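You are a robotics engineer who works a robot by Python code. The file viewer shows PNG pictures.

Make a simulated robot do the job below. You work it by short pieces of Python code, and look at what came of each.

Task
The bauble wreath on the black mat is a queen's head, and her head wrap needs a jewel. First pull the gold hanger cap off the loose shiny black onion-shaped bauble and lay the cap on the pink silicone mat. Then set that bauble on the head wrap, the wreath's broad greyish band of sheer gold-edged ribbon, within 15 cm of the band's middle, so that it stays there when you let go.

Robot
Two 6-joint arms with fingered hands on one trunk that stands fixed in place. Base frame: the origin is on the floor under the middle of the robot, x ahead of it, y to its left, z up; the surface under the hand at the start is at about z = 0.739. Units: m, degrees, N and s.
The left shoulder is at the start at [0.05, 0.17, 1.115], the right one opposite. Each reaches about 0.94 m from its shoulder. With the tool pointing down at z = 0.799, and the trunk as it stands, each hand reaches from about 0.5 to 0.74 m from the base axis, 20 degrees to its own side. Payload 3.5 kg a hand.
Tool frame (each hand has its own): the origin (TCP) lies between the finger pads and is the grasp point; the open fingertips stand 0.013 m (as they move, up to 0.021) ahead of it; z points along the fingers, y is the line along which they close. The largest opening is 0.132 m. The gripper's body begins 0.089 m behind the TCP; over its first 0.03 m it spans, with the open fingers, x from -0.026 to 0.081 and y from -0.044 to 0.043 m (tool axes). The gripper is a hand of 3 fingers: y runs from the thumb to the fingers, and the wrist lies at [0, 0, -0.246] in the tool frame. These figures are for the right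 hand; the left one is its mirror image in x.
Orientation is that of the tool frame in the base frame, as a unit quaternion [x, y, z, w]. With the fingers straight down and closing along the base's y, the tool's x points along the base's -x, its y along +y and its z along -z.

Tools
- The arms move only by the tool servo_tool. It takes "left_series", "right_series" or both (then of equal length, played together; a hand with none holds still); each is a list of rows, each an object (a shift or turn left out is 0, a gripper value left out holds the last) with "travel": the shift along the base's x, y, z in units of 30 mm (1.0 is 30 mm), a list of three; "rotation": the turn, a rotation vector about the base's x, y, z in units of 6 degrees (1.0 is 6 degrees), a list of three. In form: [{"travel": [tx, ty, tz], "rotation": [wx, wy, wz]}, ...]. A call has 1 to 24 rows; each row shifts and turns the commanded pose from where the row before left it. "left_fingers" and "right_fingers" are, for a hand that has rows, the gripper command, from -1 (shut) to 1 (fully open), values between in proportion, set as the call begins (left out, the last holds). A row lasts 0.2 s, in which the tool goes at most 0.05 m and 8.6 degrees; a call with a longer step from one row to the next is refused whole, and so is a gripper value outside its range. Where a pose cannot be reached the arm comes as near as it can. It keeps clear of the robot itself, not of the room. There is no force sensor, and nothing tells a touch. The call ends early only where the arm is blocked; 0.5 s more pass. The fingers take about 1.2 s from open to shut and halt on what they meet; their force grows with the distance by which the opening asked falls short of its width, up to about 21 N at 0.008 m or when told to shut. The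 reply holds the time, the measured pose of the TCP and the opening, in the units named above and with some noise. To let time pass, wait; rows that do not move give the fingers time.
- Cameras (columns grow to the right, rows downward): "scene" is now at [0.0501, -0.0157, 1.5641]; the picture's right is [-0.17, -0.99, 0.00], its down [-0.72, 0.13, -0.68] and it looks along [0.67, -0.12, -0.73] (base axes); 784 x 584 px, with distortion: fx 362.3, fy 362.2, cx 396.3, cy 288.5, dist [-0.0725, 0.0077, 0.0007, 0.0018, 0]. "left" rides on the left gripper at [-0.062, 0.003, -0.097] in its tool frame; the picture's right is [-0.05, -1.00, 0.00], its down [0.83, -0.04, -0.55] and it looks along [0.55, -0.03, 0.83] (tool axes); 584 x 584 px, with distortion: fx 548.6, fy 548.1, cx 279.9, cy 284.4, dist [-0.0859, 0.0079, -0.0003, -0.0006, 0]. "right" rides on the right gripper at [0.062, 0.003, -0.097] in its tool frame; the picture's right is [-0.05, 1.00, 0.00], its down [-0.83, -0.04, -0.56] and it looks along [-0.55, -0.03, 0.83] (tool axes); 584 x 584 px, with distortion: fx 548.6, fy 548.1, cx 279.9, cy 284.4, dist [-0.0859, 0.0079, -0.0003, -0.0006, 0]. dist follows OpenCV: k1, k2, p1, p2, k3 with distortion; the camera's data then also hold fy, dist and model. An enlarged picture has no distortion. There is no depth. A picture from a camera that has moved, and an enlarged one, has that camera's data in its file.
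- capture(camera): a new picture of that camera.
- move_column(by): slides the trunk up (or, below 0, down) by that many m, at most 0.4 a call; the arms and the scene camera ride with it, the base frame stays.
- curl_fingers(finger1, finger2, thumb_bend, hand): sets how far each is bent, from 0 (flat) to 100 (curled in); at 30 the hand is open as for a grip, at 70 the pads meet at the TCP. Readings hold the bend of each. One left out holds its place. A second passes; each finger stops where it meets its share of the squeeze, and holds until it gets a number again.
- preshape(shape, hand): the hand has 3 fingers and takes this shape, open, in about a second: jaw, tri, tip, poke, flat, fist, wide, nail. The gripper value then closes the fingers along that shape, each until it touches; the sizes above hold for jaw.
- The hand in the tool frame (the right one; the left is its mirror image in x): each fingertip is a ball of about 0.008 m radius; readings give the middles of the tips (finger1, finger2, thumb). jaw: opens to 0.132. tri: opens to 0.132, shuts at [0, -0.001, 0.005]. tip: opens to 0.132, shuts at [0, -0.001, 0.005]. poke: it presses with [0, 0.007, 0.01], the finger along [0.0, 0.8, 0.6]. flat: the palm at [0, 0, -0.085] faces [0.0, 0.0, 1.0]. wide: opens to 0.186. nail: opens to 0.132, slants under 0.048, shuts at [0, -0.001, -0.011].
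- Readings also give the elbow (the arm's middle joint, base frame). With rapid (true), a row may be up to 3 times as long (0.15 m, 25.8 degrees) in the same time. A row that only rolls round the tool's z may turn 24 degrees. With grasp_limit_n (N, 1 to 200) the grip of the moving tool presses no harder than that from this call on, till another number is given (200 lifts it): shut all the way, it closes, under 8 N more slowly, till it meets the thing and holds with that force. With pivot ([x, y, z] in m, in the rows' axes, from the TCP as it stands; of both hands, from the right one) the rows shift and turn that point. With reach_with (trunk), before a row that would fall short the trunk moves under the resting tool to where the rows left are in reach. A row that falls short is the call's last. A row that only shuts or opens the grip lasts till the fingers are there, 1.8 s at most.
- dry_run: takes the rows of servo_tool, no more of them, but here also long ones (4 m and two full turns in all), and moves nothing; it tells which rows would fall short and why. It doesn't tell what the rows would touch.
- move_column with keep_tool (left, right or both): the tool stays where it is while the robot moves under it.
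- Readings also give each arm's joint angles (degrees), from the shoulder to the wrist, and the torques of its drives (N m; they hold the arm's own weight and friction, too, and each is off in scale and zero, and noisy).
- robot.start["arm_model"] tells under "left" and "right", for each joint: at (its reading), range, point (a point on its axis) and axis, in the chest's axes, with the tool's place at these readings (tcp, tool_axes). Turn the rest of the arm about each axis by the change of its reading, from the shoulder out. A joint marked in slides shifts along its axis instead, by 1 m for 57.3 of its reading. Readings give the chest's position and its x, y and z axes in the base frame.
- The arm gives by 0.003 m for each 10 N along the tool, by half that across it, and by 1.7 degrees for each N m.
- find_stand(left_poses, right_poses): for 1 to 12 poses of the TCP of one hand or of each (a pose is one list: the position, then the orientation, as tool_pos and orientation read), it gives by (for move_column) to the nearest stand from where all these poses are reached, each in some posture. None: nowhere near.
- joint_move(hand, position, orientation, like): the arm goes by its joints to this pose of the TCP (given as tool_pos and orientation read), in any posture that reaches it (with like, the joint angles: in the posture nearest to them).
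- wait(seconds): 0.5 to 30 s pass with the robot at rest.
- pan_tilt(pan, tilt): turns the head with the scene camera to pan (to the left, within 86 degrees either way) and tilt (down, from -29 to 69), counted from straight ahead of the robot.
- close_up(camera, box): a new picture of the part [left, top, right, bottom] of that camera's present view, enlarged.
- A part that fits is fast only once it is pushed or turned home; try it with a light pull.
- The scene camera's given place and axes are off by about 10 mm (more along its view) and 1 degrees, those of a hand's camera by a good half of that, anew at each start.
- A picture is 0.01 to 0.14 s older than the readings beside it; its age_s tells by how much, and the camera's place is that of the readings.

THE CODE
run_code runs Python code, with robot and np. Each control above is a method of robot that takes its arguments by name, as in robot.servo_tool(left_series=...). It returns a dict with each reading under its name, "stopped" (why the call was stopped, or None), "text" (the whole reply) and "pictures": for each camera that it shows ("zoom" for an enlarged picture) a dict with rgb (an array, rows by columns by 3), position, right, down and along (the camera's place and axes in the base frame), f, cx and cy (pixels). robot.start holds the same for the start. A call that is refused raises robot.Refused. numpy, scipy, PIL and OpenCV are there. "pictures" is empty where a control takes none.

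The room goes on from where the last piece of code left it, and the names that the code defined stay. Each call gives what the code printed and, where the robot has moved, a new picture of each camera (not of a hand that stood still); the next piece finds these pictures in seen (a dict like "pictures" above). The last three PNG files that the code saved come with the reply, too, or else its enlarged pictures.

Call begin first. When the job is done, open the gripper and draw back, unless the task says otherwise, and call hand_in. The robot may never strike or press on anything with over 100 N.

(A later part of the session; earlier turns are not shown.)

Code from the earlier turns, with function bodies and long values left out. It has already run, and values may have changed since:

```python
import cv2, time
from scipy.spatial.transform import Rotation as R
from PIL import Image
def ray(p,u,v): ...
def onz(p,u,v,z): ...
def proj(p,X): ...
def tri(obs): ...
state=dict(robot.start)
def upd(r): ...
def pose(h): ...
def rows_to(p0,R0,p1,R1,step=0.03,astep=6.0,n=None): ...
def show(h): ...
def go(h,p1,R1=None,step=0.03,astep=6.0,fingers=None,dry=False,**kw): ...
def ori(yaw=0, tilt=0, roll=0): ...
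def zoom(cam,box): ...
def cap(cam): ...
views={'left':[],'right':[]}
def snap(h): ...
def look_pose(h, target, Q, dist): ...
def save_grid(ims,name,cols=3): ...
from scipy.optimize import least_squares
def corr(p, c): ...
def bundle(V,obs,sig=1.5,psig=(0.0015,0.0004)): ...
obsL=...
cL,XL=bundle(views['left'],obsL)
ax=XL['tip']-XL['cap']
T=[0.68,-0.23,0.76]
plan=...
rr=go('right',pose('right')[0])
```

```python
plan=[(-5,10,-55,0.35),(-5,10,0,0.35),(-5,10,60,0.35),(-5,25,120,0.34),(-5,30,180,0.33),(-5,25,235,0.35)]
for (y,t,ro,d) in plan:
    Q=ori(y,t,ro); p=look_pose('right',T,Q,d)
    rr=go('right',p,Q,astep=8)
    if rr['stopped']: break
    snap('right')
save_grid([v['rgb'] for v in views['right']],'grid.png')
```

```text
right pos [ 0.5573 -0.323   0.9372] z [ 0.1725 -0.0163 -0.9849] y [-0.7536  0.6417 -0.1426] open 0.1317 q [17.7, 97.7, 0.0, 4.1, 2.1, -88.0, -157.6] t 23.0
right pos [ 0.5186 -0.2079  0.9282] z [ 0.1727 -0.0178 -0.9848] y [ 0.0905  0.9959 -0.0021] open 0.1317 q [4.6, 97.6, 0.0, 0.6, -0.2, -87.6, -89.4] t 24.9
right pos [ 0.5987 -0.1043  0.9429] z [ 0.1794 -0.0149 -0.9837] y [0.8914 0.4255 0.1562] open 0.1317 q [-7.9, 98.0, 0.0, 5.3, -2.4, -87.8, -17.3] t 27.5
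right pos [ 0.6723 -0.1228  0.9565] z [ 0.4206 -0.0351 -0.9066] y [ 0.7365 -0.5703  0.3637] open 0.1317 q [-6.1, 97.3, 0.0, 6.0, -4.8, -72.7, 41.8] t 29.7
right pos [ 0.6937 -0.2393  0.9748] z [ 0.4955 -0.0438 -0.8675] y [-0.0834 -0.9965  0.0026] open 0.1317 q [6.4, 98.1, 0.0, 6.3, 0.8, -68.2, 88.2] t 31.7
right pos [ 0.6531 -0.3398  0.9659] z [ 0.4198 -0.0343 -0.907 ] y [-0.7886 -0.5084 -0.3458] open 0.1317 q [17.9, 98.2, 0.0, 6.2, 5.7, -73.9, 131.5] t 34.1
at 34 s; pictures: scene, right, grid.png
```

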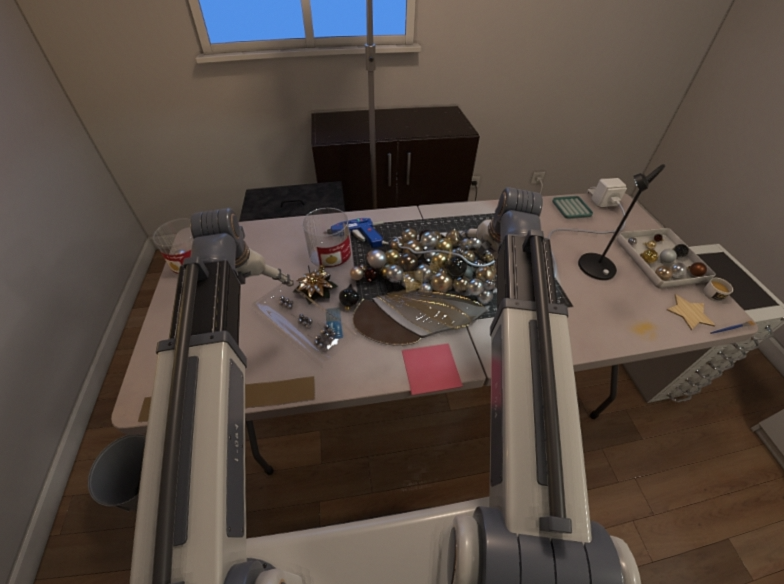

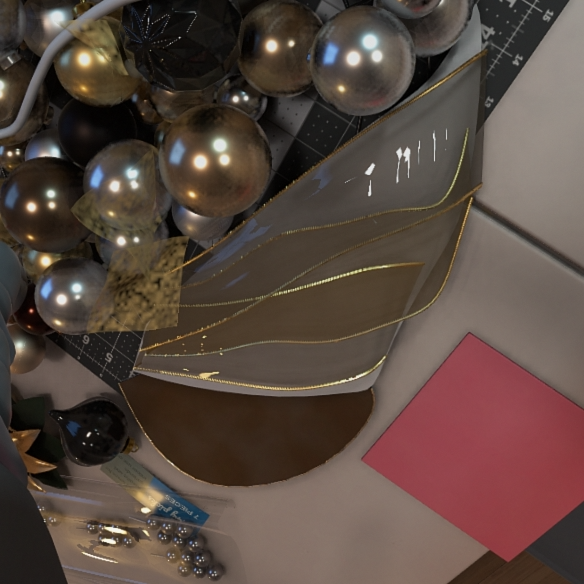

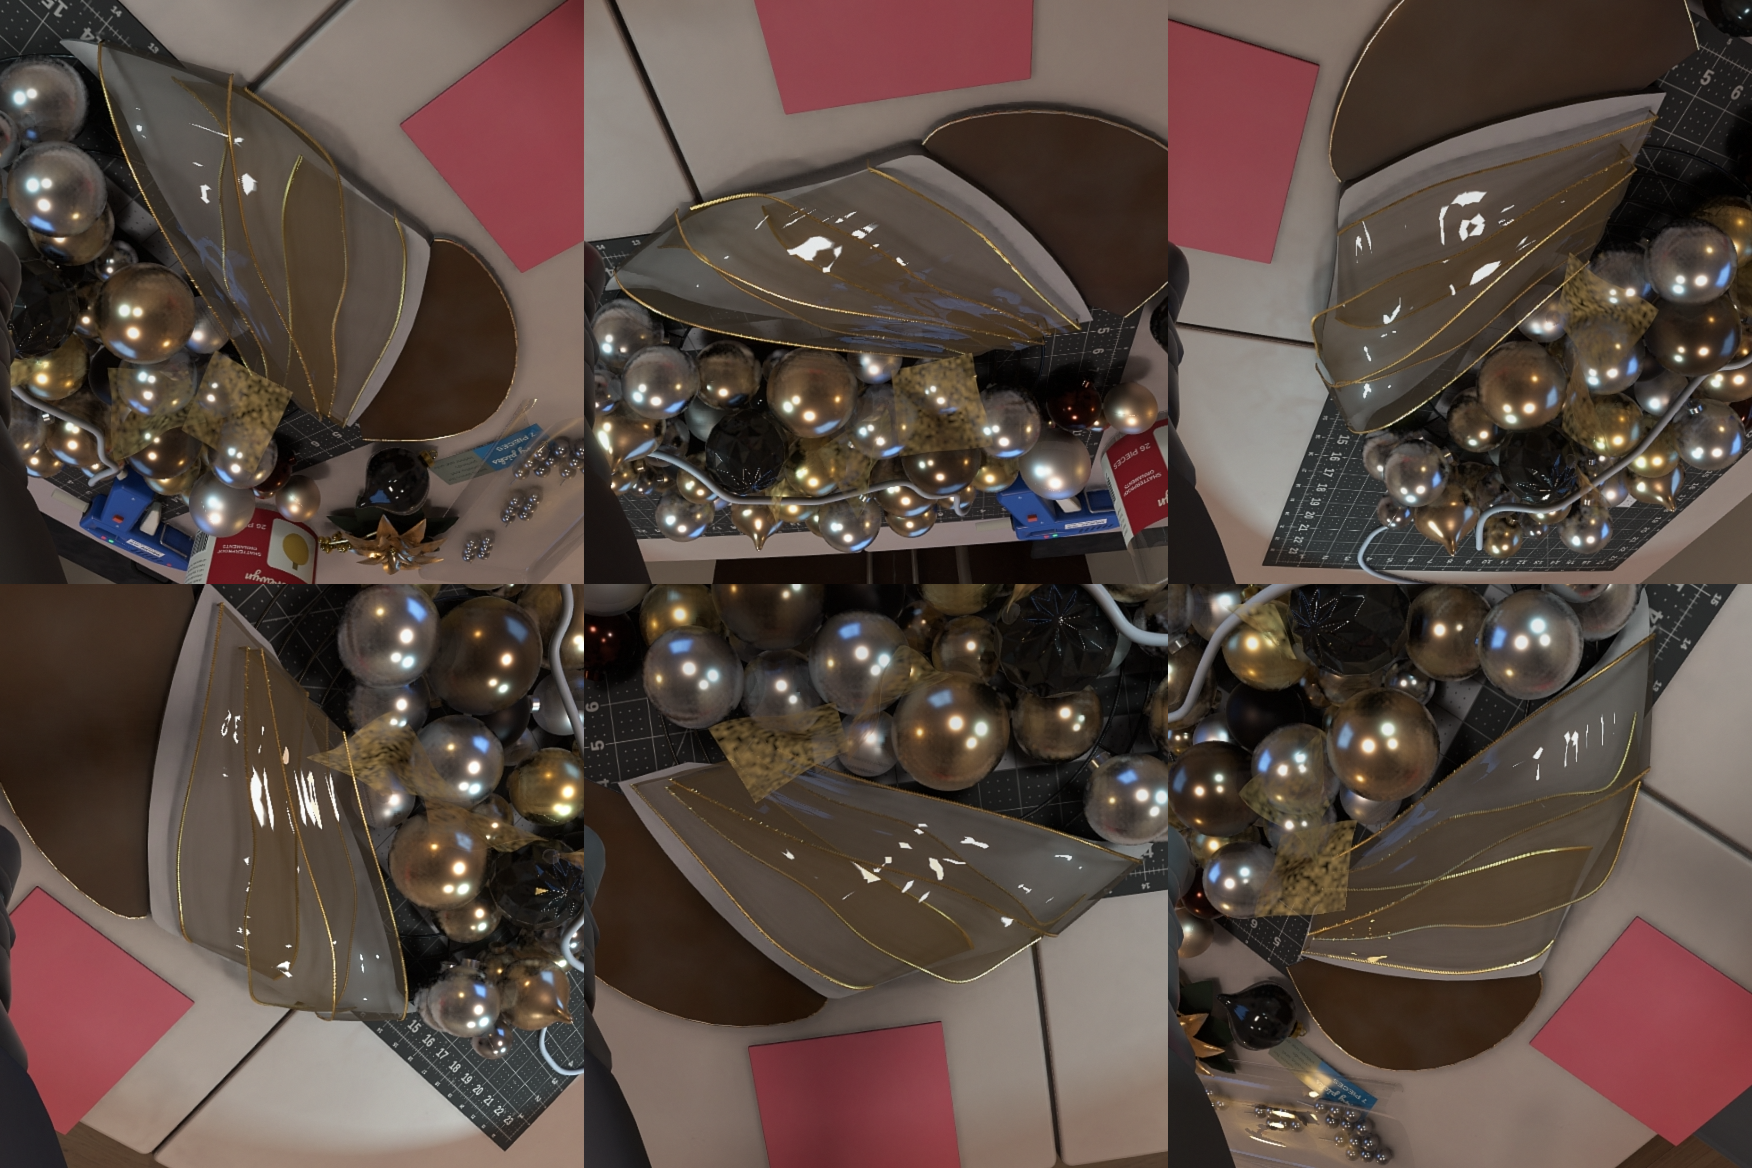

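```python
obsR=dict(M1={0:(401,125),1:(202,114),2:(103,263),3:(194,417),4:(358,437),5:(470,332)},
M2={0:(521,272),1:(447,78),2:(151,65),3:(37,302),4:(165,462),5:(361,459)},
face={0:(362,439),1:(540,317),2:(530,48),5:(120,384)},
band={0:(346,427),1:(508,322),2:(497,93),4:(36,201)},
btip={0:(60,41),1:(21,291)},
rend={0:(101,42),1:(30,273),4:(554,275),5:(486,52)},
r2end={0:(232,74),1:(94,211),4:(472,352),5:(481,185)},
brend={0:(301,157),1:(179,206),4:(388,362),5:(422,264)},
near={0:(431,236),1:(337,155),2:(178,184),4:(249,414),5:(373,388)},
pearl={0:(297,497),1:(547,410)},
gold={0:(147,313),1:(227,393),2:(353,385),3:(439,274),4:(368,148),5:(214,160)})
cR,XR=bundle(views['right'],obsR)
VR=[corr(v,cR) for v in views['right']]
def ortho(p,z,x0=0.56,x1=0.80,y0=-0.44,y1=-0.05,res=0.0005):
    xs=np.arange(x1,x0,-res); ys=np.arange(y1,y0,-res)
    Xg,Yg=np.meshgrid(xs,ys,indexing='ij'); Zg=np.zeros_like(Xg)+z
    q=np.stack([Xg,Yg,Zg],-1)-p['position']
    a=q@p['along']; x=(q@p['right'])/a; y=(q@p['down'])/a
    if p.get('dist') is not None:
        k1,k2,p1,p2,k3=p['dist']; r2_=x*x+y*y; f=1+k1*r2_+k2*r2_**2
        x,y=x*f+2*p1*x*y+p2*(r2_+2*x*x),y*f+p1*(r2_+2*y*y)+2*p2*x*y
    return cv2.remap(p['rgb'],(x*p['f']+p['cx']).astype('f'),(y*p.get('fy',p['f'])+p['cy']).astype('f'),cv2.INTER_CUBIC)
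save_grid([ortho(v,0.765) for v in VR],'grid.png',2)
```

```text
rms 0.724941303980667 c deg [-0.3651  0.2452  0.2189] mm [-8.1277  0.7192 -1.1983] sd [0.2658 0.3678 0.6376] [2.2507 2.1272 6.0443]
M1 [ 0.5689 -0.2624  0.7422] [0.002  0.0016 0.0034]
M2 [ 0.5671 -0.1329  0.7426] [0.0023 0.0023 0.0034]
face [ 0.7577 -0.052   0.7483] [0.0031 0.0035 0.0037]
band [ 0.7495 -0.0801  0.756 ] [0.0028 0.0031 0.0036]
btip [ 0.6749 -0.4171  0.7472] [0.003  0.0037 0.0042]
rend [ 0.6581 -0.4008  0.7481] [0.0024 0.0033 0.0039]
r2end [ 0.6181 -0.3418  0.7466] [0.0019 0.0024 0.0035]
brend [ 0.6191 -0.286   0.7535] [0.0015 0.0015 0.0035]
near [ 0.5965 -0.1929  0.7488] [0.0018 0.0014 0.0036]
pearl [ 0.8425 -0.0393  0.7751] [0.0063 0.0051 0.0048]
gold [ 0.747  -0.2825  0.7957] [0.0022 0.0015 0.003 ]
at 34 s; pictures: grid.png
```

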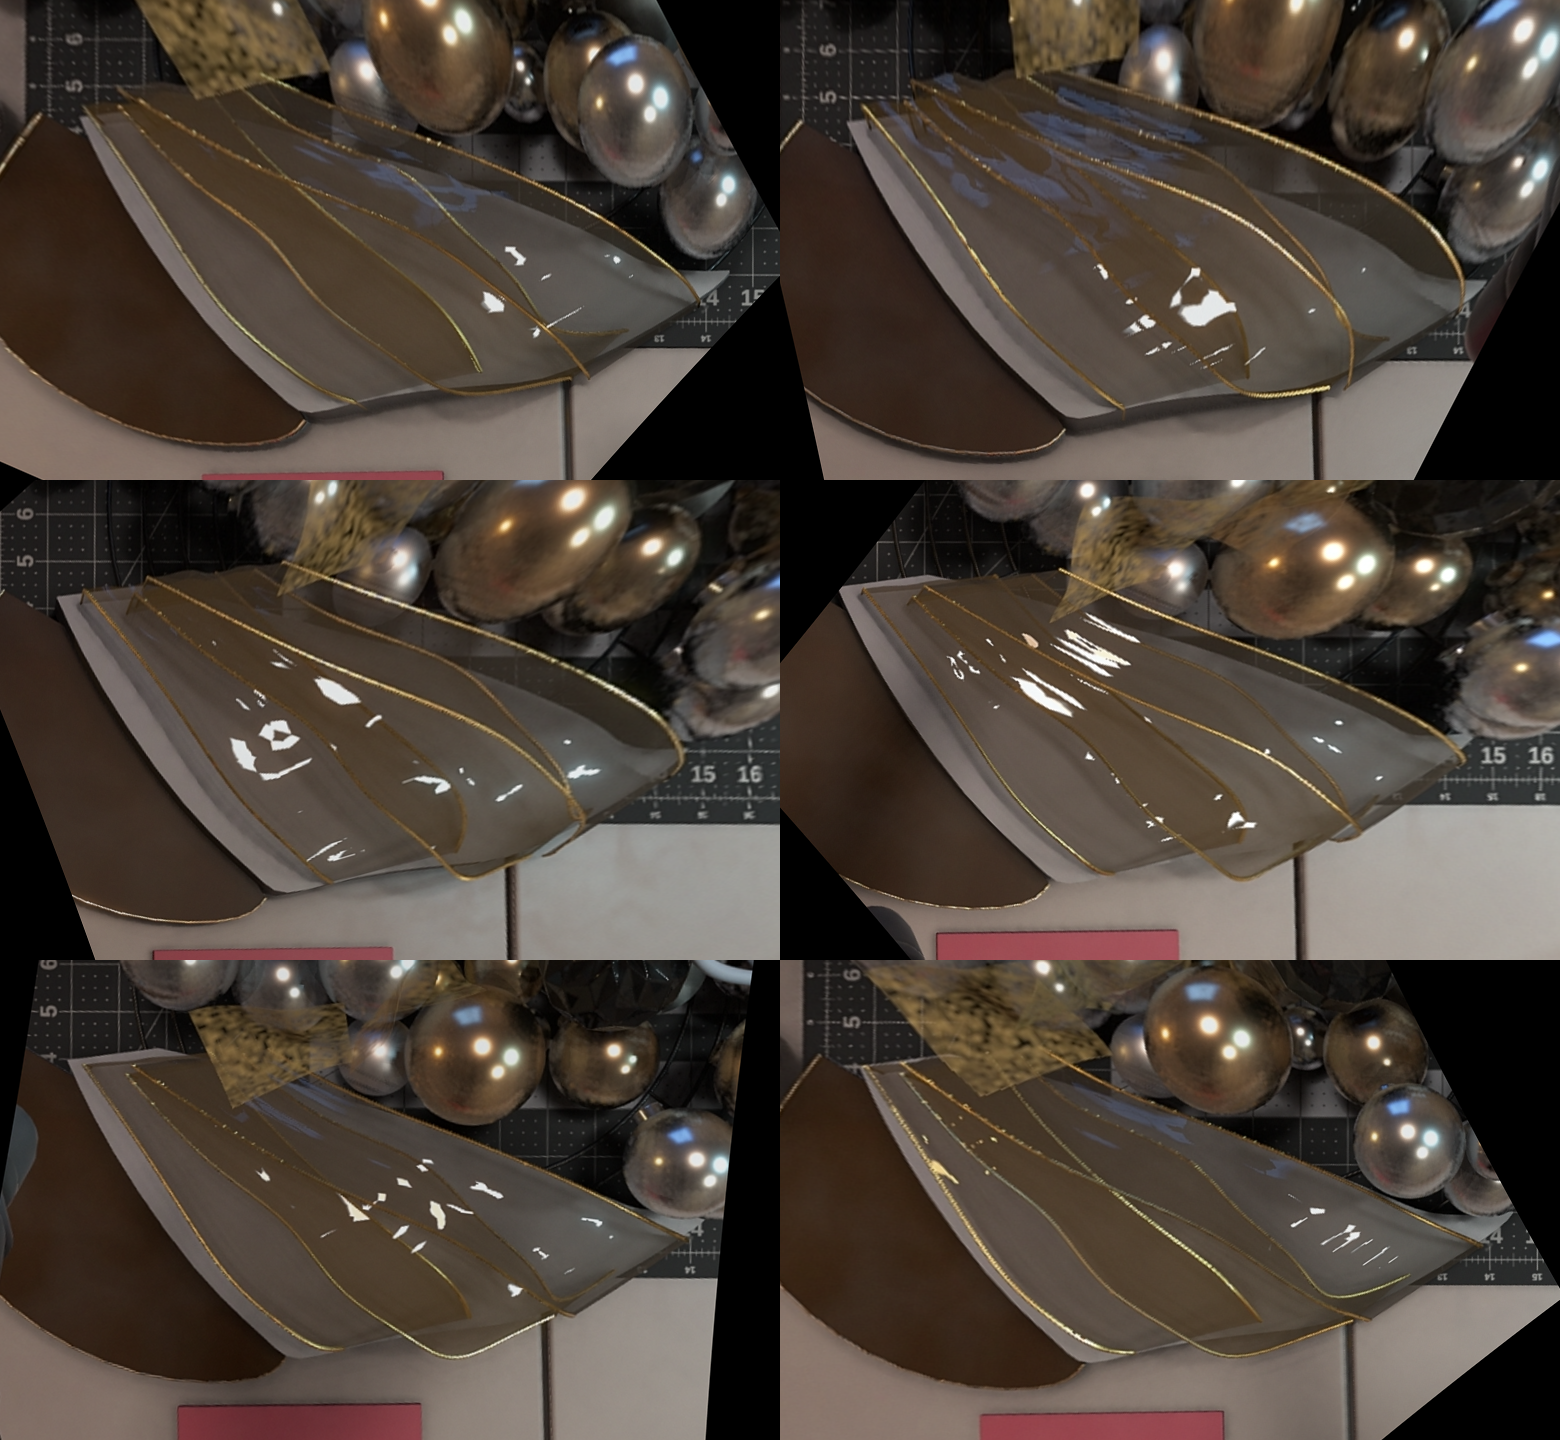

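```python
def wire(p):
    im=p['rgb'].astype('f'); g=(im[...,0]+im[...,1])/2-0.75*im[...,2]
    g=cv2.GaussianBlur(g,(0,0),0.8)
    th=cv2.morphologyEx(g,cv2.MORPH_TOPHAT,cv2.getStructuringElement(cv2.MORPH_ELLIPSE,(7,7)))
    th=np.clip(th/12,0,1); q=dict(p); q['rgb']=cv2.GaussianBlur(th,(0,0),1.0); return q
W=[wire(v) for v in VR]
zs=np.arange(0.742,0.81,0.001)
vol=np.array([np.exp(np.mean([np.log(np.clip(ortho(w,z),0,1)+0.05) for w in W],0)) for z in zs])
vol=np.array([cv2.GaussianBlur(v,(0,0),1.2) for v in vol])
best=vol.argmax(0); sc=vol.max(0)
col=cv2.applyColorMap((best*255/len(zs)).astype(np.uint8),cv2.COLORMAP_JET)[...,::-1]
m=sc>0.3
base=ortho(VR[4],0.768)
img=np.where(m[...,None],col,base//2).astype(np.uint8)
img=cv2.resize(img,None,fx=2,fy=2,interpolation=cv2.INTER_NEAREST).copy()
from scipy.ndimage import maximum_filter
pk=np.argwhere((sc==maximum_filter(sc,29))&m)
for i,j in pk: cv2.putText(img,'%d'%round(zs[best[i,j]]*1000-700),(int(2*j),int(2*i)),0,0.55,(255,255,255),2)
Image.fromarray(img).save('h.png')
```

```text
at 34 s; pictures: h.png
```

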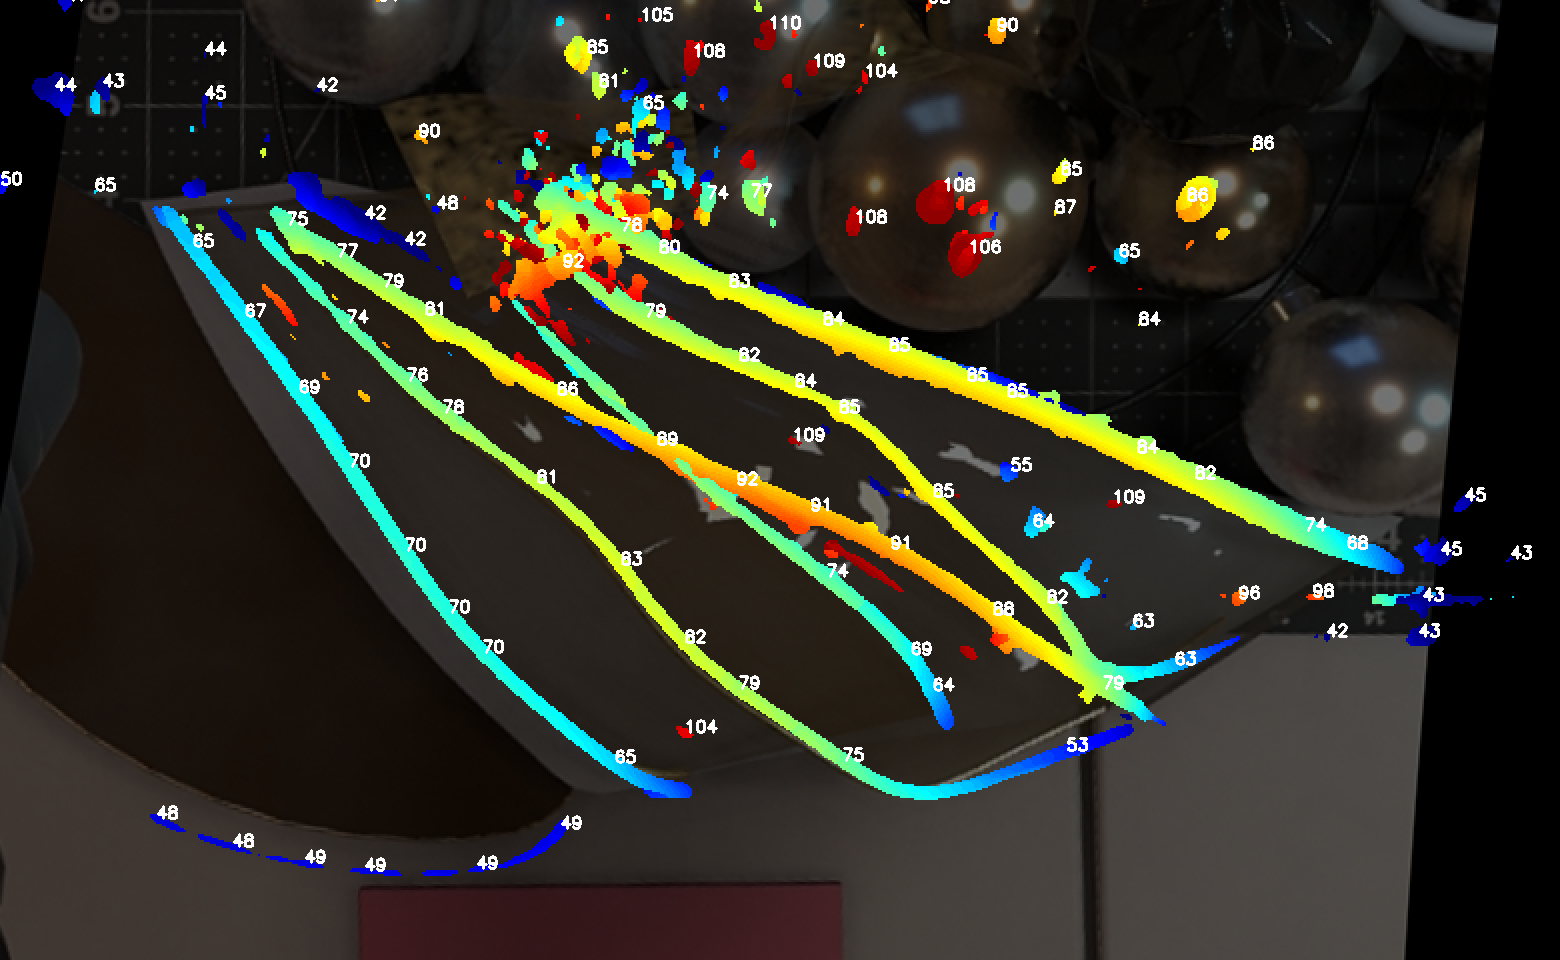

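```python
ZR=dict(travel=[0,0,0],rotation=[0,0,0])
def grip(h,g,n=1,**kw):
    r=upd(robot.servo_tool(**{h+'_series':[ZR]*n,h+'_fingers':float(g)},**kw))
    print(h,'g',g,'open',state[h+'_opening'],'bend',state[h+'_bend'],'tips',state[h+'_fingertips']); return r
def tipsW(h):
    p,Q=pose(h); return p+Q.apply(np.array(state[h+'_fingertips']))
CC={'left':cL,'right':cR}
def cc(h): return corr(cap(h),CC[h])
def mark(p,pts,rad=None,col=(0,255,0),img=None):
    im=(p['rgb'] if img is None else img).copy()
    for P in pts:
        u,v=proj(p,P); rr=3 if rad is None else int(round(rad*p['f']/((P-p['position'])@p['along'])))
        cv2.circle(im,(int(round(u)),int(round(v))),rr,col,1); cv2.circle(im,(int(round(u)),int(round(v))),1,col,-1)
    return im
ims=[]
for g in [0.25,-0.15,-0.7]:
    grip('left',g); p=cc('left'); ims.append(mark(p,tipsW('left'),0.008))
go('right',[0.64,-0.26,0.97],ori(0,25,180),astep=8)
for g in [-0.15,-0.75,-1]:
    grip('right',g); p=cc('right'); ims.append(mark(p,tipsW('right'),0.008))
save_grid(ims,'grid.png')
```

```text
left g 0.25 open 0.0823 bend [46.0, 46.0, 45.0] tips [[-0.013, 0.048, 0.0053], [0.0122, 0.0475, 0.0061], [0.0001, -0.0497, 0.0042]]
left g -0.15 open 0.055 bend [53.0, 53.0, 53.0] tips [[-0.0121, 0.0362, 0.0056], [0.0124, 0.0361, 0.0051], [-0.0005, -0.0356, 0.0041]]
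left g -0.7 open 0.0203 bend [65.0, 65.0, 64.0] tips [[-0.0123, 0.0178, 0.0054], [0.012, 0.017, 0.0055], [-0.0001, -0.0191, 0.0037]]
right pos [ 0.6392 -0.2584  0.9695] z [ 0.429   0.0043 -0.9033] y [ 0.0028 -1.     -0.0035] open 0.1317 q [10.5, 99.2, 0.0, 4.4, 4.8, -74.2, 79.0] t 40.4
right g -0.15 open 0.0555 bend [53.0, 53.0, 53.0] tips [[0.0124, 0.0345, 0.0048], [-0.012, 0.0349, 0.0056], [0.0, -0.0371, 0.004]]
right g -0.75 open 0.0151 bend [67.0, 67.0, 66.0] tips [[0.0116, 0.0142, 0.0041], [-0.0123, 0.0142, 0.0037], [0.0, -0.0146, 0.0032]]
right g -1 open 0.0003 bend [72.0, 72.0, 70.0] tips [[0.0113, 0.0029, 0.0043], [-0.0119, 0.0023, 0.0035], [-0.0002, -0.0015, 0.0022]]
at 45 s; pictures: scene, right, left, grid.png
```

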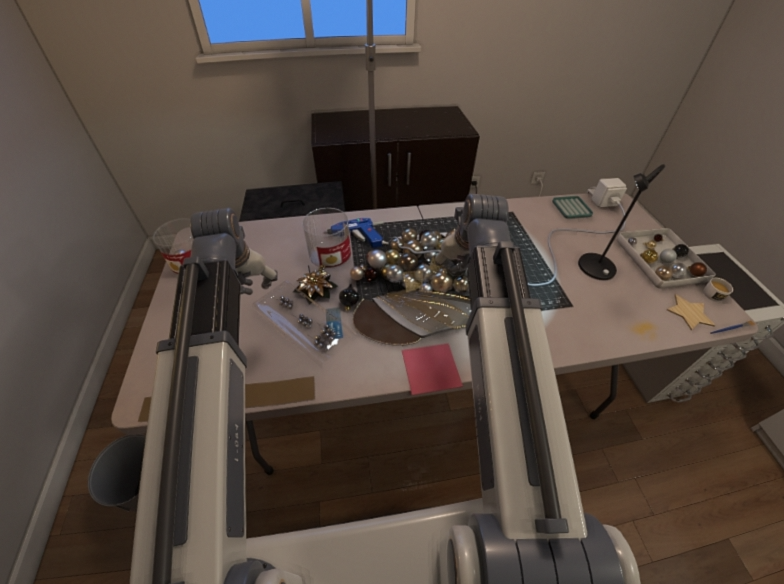

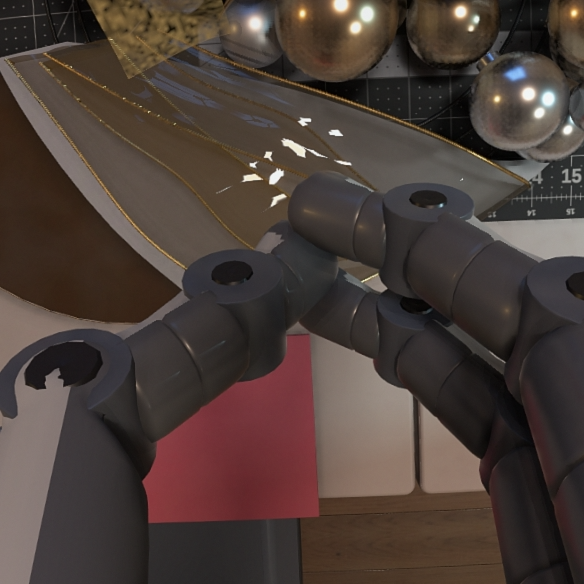

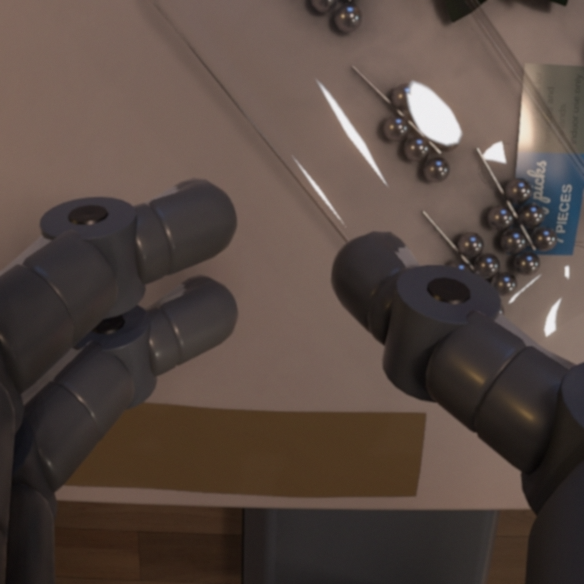

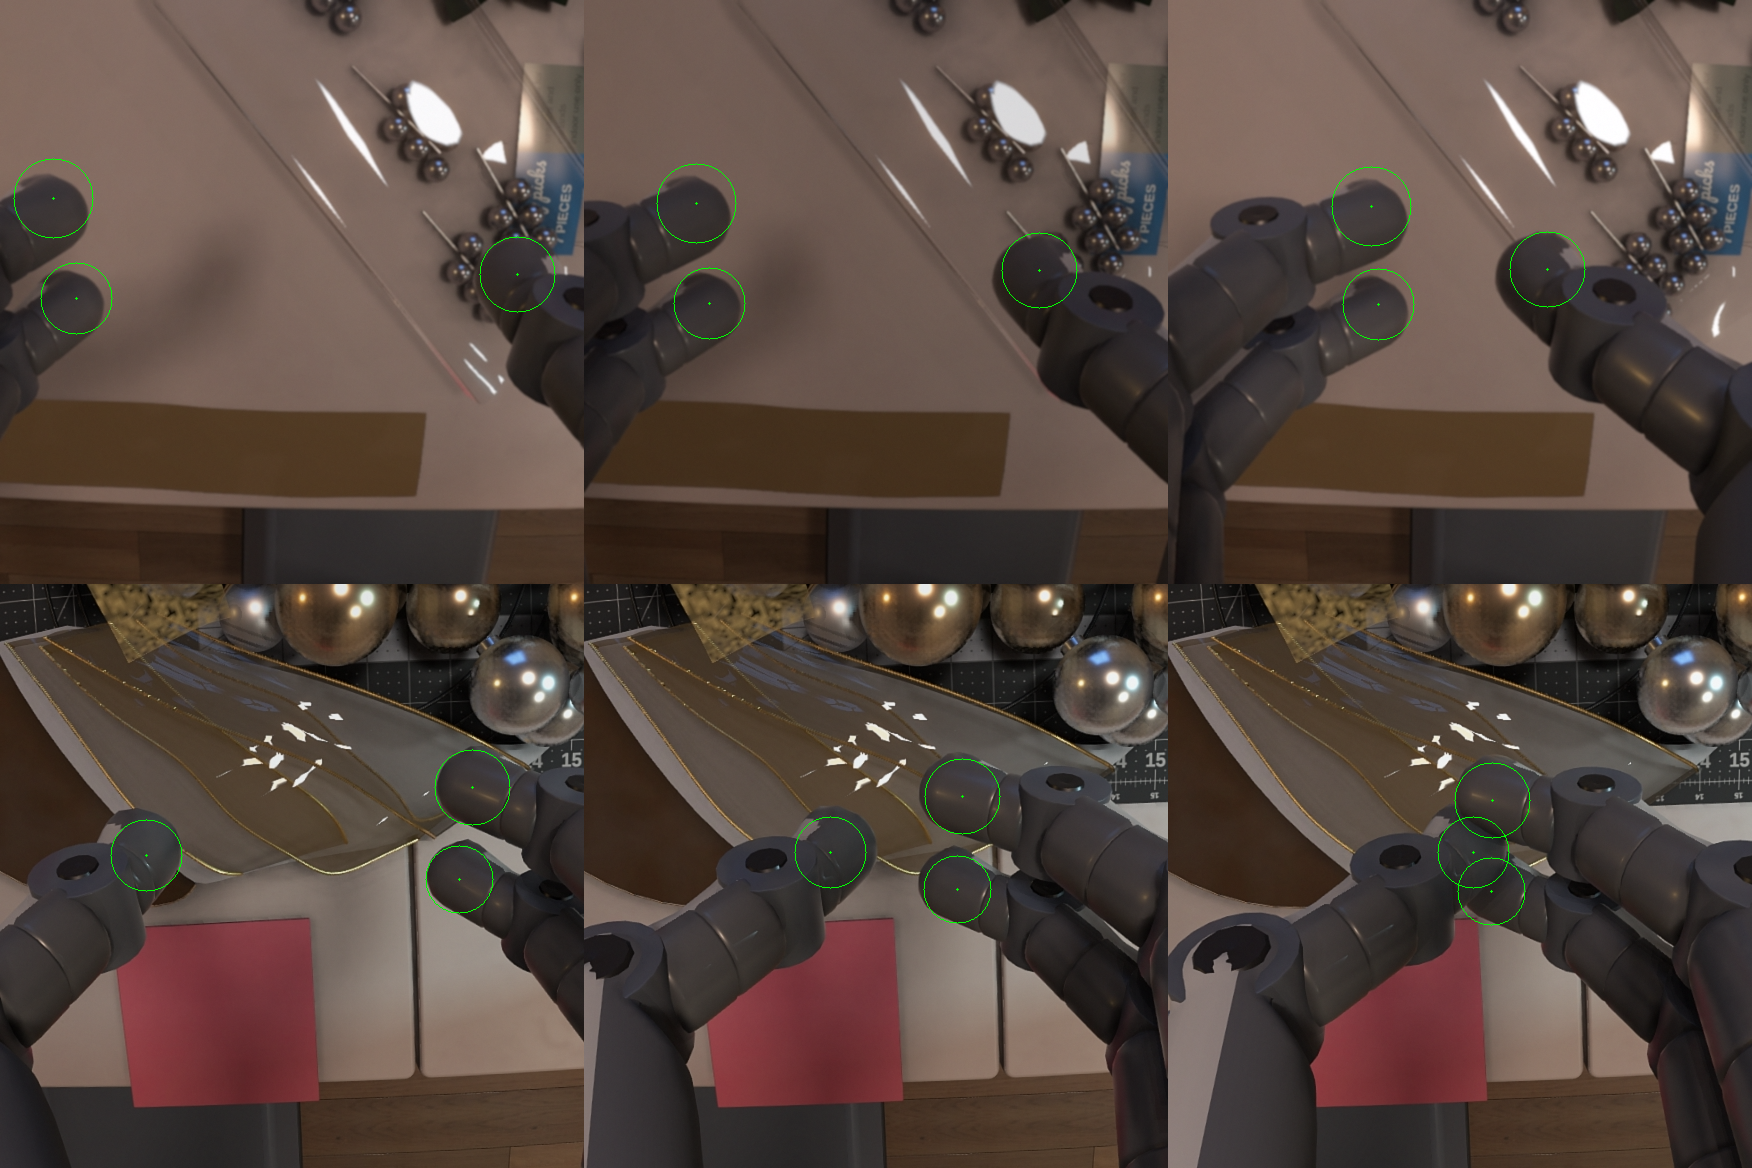

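```python
ims=[]
for sh in ['tip','tri','nail']:
    upd(robot.preshape(shape=sh,hand='right')); print(sh,state['right_fingertips'])
    for g in [-0.5,-0.75]:
        grip('right',g); p=cc('right'); ims.append(mark(p,tipsW('right'),0.008))
save_grid(ims[0::2]+ims[1::2],'grid.png')
upd(robot.preshape(shape='jaw',hand='right'));
```

```text
tip [[0.0119, 0.0665, 0.0078], [-0.0124, 0.0663, 0.008], [0.0, -0.0706, 0.0063]]
right g -0.5 open 0.0339 bend [61.0, 61.0, 60.0] tips [[0.0125, 0.0231, 0.0051], [-0.0119, 0.0226, 0.005], [0.0005, -0.0253, 0.0033]]
right g -0.75 open 0.0172 bend [67.0, 66.0, 65.0] tips [[0.0123, 0.0143, 0.0037], [-0.0116, 0.0141, 0.004], [-0.0003, -0.0149, 0.003]]
tri [[0.0117, 0.0719, 0.0065], [-0.0118, 0.0722, 0.0054], [-0.0009, -0.0728, 0.0051]]
right g -0.5 open 0.0324 bend [61.0, 61.0, 60.0] tips [[0.0114, 0.0232, 0.0044], [-0.0113, 0.023, 0.0053], [0.0, -0.0255, 0.0037]]
right g -0.75 open 0.0155 bend [66.0, 65.0, 66.0] tips [[0.0122, 0.0152, 0.0046], [-0.0126, 0.0166, 0.0046], [0.0001, -0.0155, 0.0039]]
nail [[0.0119, 0.073, 0.0061], [-0.012, 0.0706, 0.0055], [-0.0003, -0.0721, 0.0052]]
right g -0.5 open 0.0329 bend [65.0, 65.0, 49.0] tips [[0.0112, 0.0242, -0.0106], [-0.012, 0.024, -0.0108], [-0.0001, -0.0261, -0.0119]]
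right g -0.75 open 0.0178 bend [71.0, 71.0, 54.0] tips [[0.0116, 0.0159, -0.0121], [-0.0119, 0.0141, -0.0112], [0.0002, -0.0186, -0.0119]]
at 60 s; pictures: scene, right, grid.png
```

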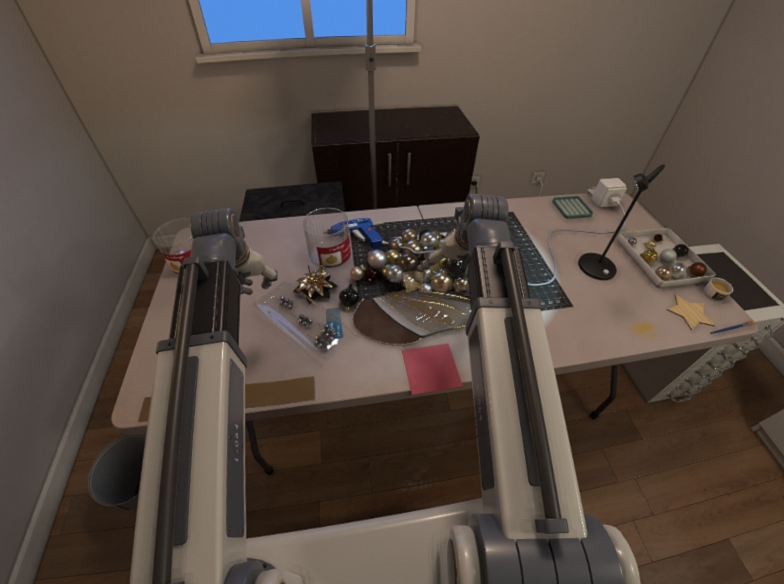

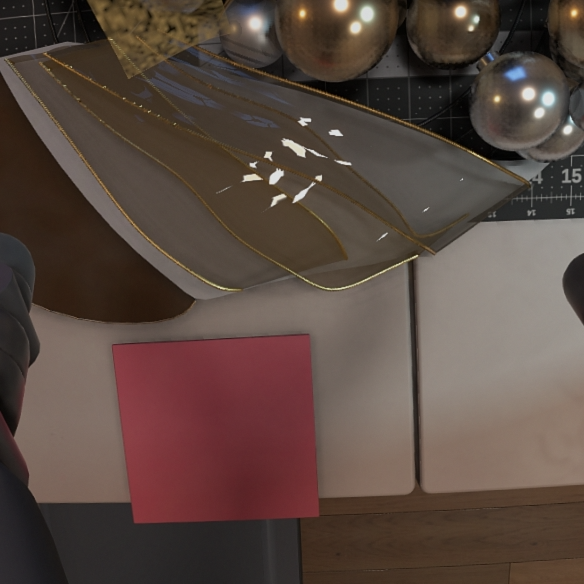

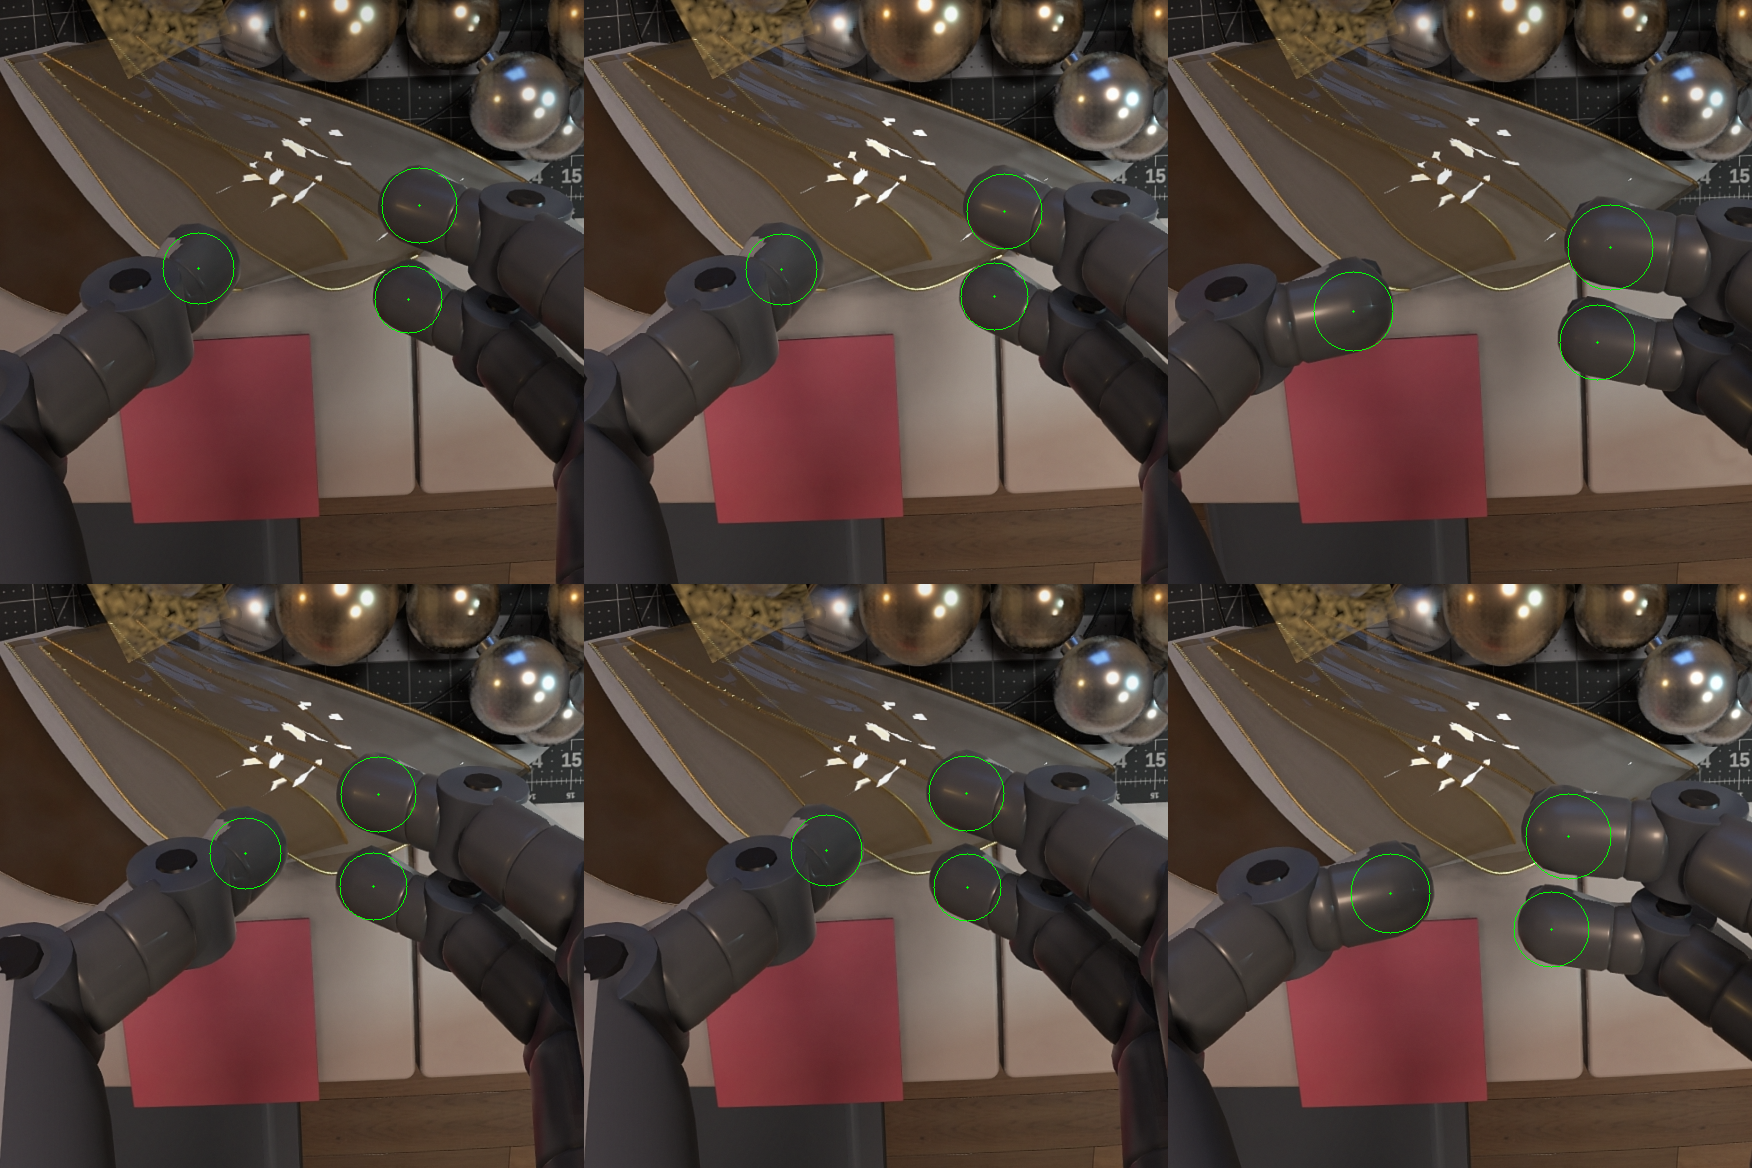

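```python
go('left',[0.62,0.29,0.97],ori(10,20,0))
B=np.array([0.7506,-0.0107,0.7665])
QG=ori(-15,28,180); zG=QG.as_matrix()[:,2]
PG=B-0.003*zG
g_of=lambda w: w/0.066-1
go('right',PG-0.16*zG+[0,0,0.02],QG,fingers=g_of(0.078))
a=cc('right')
go('right',PG-0.08*zG,QG,step=0.02)
b=cc('right')
pts=[XL['tip'],XL['cap'],XL['face'],XL['A'],XL['band']]
save_grid([mark(p,[B],0.028,img=mark(p,pts)) for p in (a,b)],'grid.png',2)
```

```text
left pos [0.6195 0.2907 0.968 ] z [ 0.3391  0.0554 -0.9391] y [-0.1732  0.9849 -0.0044] open 0.0201 q [12.6, 99.8, 0.0, 4.8, 1.2, -79.7, 87.4] t 61.6
right pos [0.6776 0.0072 0.9321] z [ 0.4505 -0.1177 -0.885 ] y [-0.2568 -0.9665 -0.0022] open 0.078 q [-21.8, 93.7, 0.0, 7.8, -17.0, -71.6, 129.1] t 64.6
right pos [0.7117 0.0001 0.8397] z [ 0.4546 -0.1266 -0.8816] y [-0.2677 -0.9635  0.0003] open 0.078 q [-20.1, 84.5, 0.0, 9.6, -18.0, -62.1, 130.9] t 66.1
at 66 s; pictures: scene, right, left, grid.png
```

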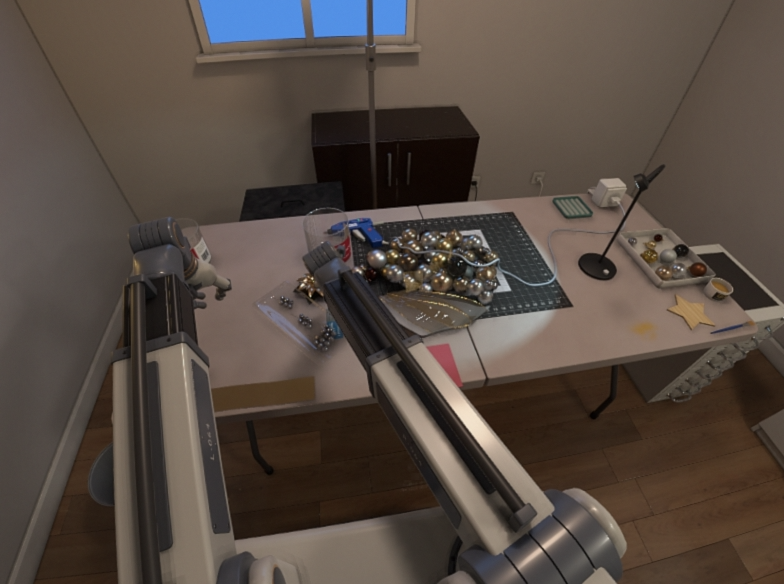

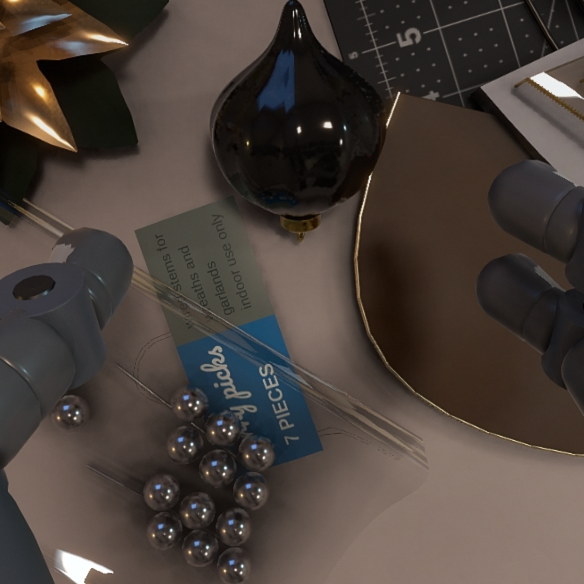

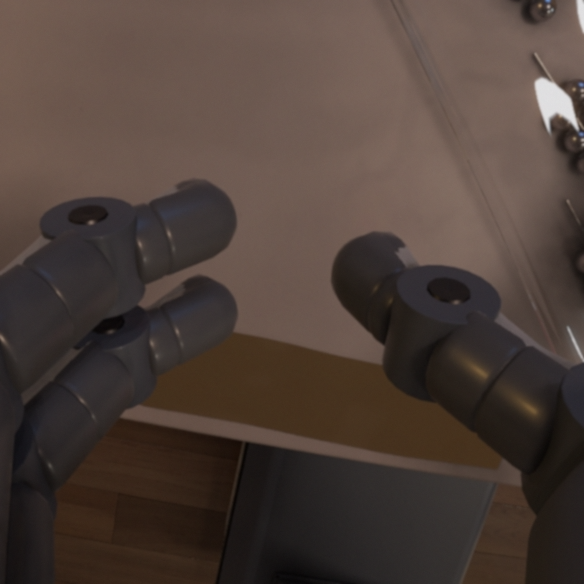

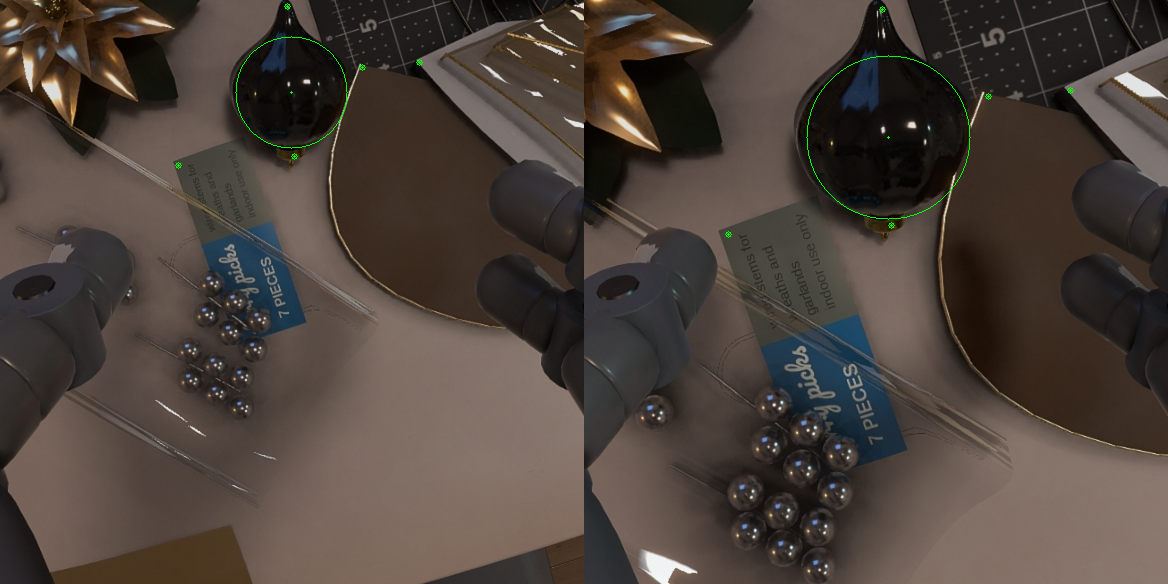

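```python
B=np.array([0.7515,-0.0088,0.768]); PG=B-0.003*zG
go('right',PG-0.035*zG,QG,step=0.015,fingers=g_of(0.080))
a=cc('right')
go('right',PG-0.006*zG,QG,step=0.008)
b=cc('right'); print(tipsW('right'))
save_grid([mark(p,[B],0.029,img=mark(p,pts)) for p in (a,b)],'grid.png',2)
```

```text
right pos [ 0.7353 -0.0043  0.8007] z [ 0.4542 -0.1314 -0.8812] y [-0.2582 -0.966   0.0109] open 0.0799 q [-19.0, 81.0, 0.0, 11.1, -18.4, -58.7, 130.4] t 67.2
right pos [ 0.7478 -0.0076  0.7766] z [ 0.4528 -0.1151 -0.8842] y [-0.2597 -0.9657 -0.0073] open 0.0799 q [-18.1, 79.0, 0.0, 11.9, -17.5, -56.1, 130.0] t 68.6
[[ 0.7485 -0.0577  0.7766]
 [ 0.7277 -0.0512  0.765 ]
 [ 0.7627  0.0396  0.7733]]
at 69 s; pictures: scene, right, grid.png
```

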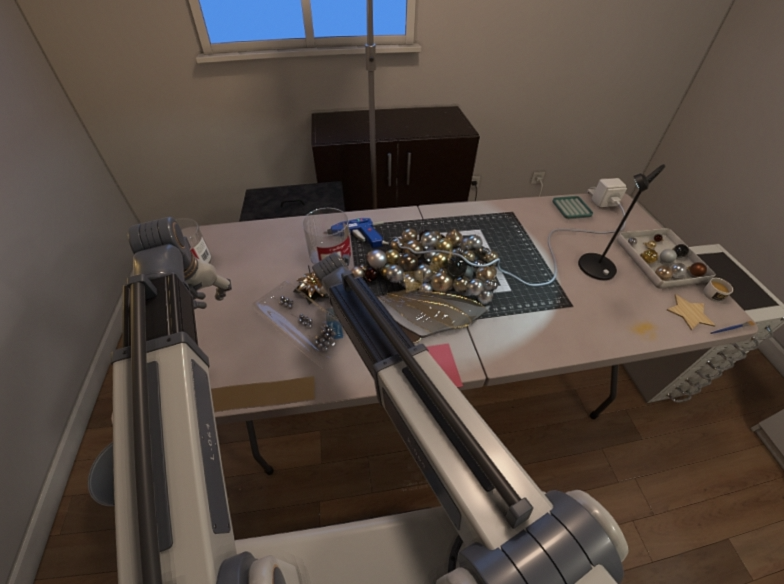

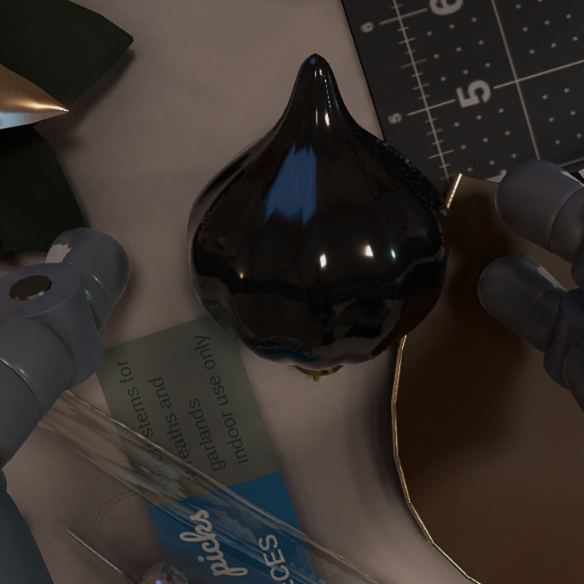

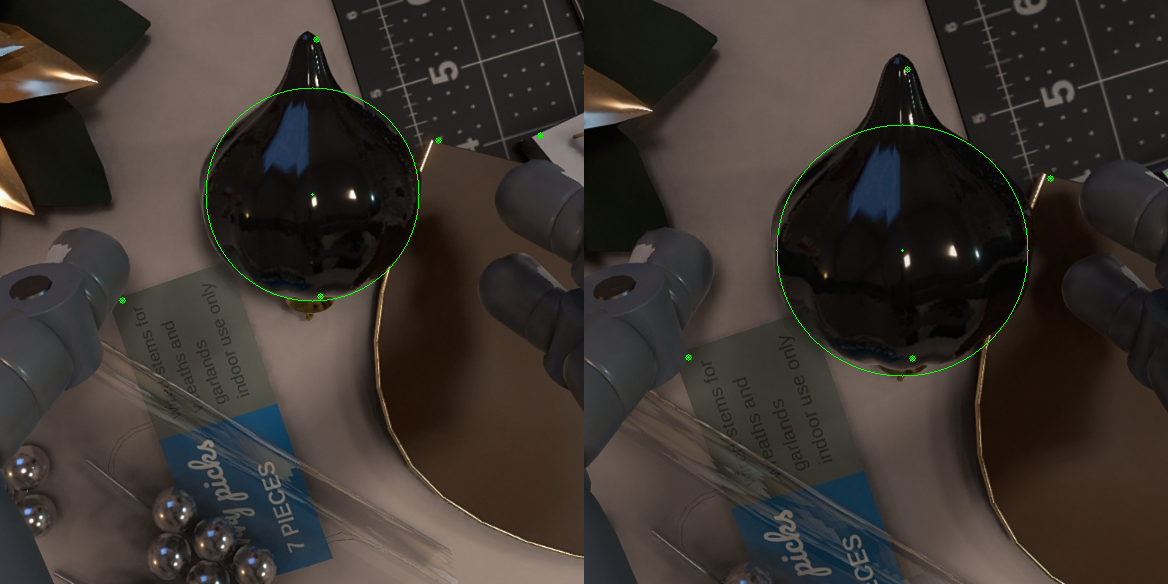

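```python
def rel(h,d,dr=(0,0,0),n=1,**kw):
    rows=[dict(travel=list(map(float,np.array(d)/n/0.03)),rotation=list(map(float,np.array(dr)/n/6))) for _ in range(n)]
    r=upd(robot.servo_tool(**{h+'_series':rows},**kw)); show(h); return r
rel('right',0.0055*zG,n=2)
grip('right',g_of(0.066))
a=cc('right')
grip('right',-1,n=2,grasp_limit_n=7)
b=cc('right')
save_grid([mark(p,[B],0.029) for p in (a,b)],'grid.png',2)
```

```text
right pos [ 0.7511 -0.0068  0.7722] z [ 0.4528 -0.1151 -0.8842] y [-0.2597 -0.9657 -0.0073] open 0.0799 q [-18.0, 78.6, 0.0, 12.0, -17.5, -55.7, 130.0] t 69.4
right g 0.0 open 0.0653 bend [50.0, 50.0, 50.0] tips [[0.0119, 0.0413, 0.0057], [-0.0122, 0.0405, 0.0057], [-0.0003, -0.0425, 0.0041]]
right g -1 open 0.0535 bend [54.0, 54.0, 54.0] tips [[0.0125, 0.0351, 0.0044], [-0.0115, 0.0343, 0.0043], [-0.0002, -0.0345, 0.0047]]
at 72 s; pictures: scene, right, grid.png
```

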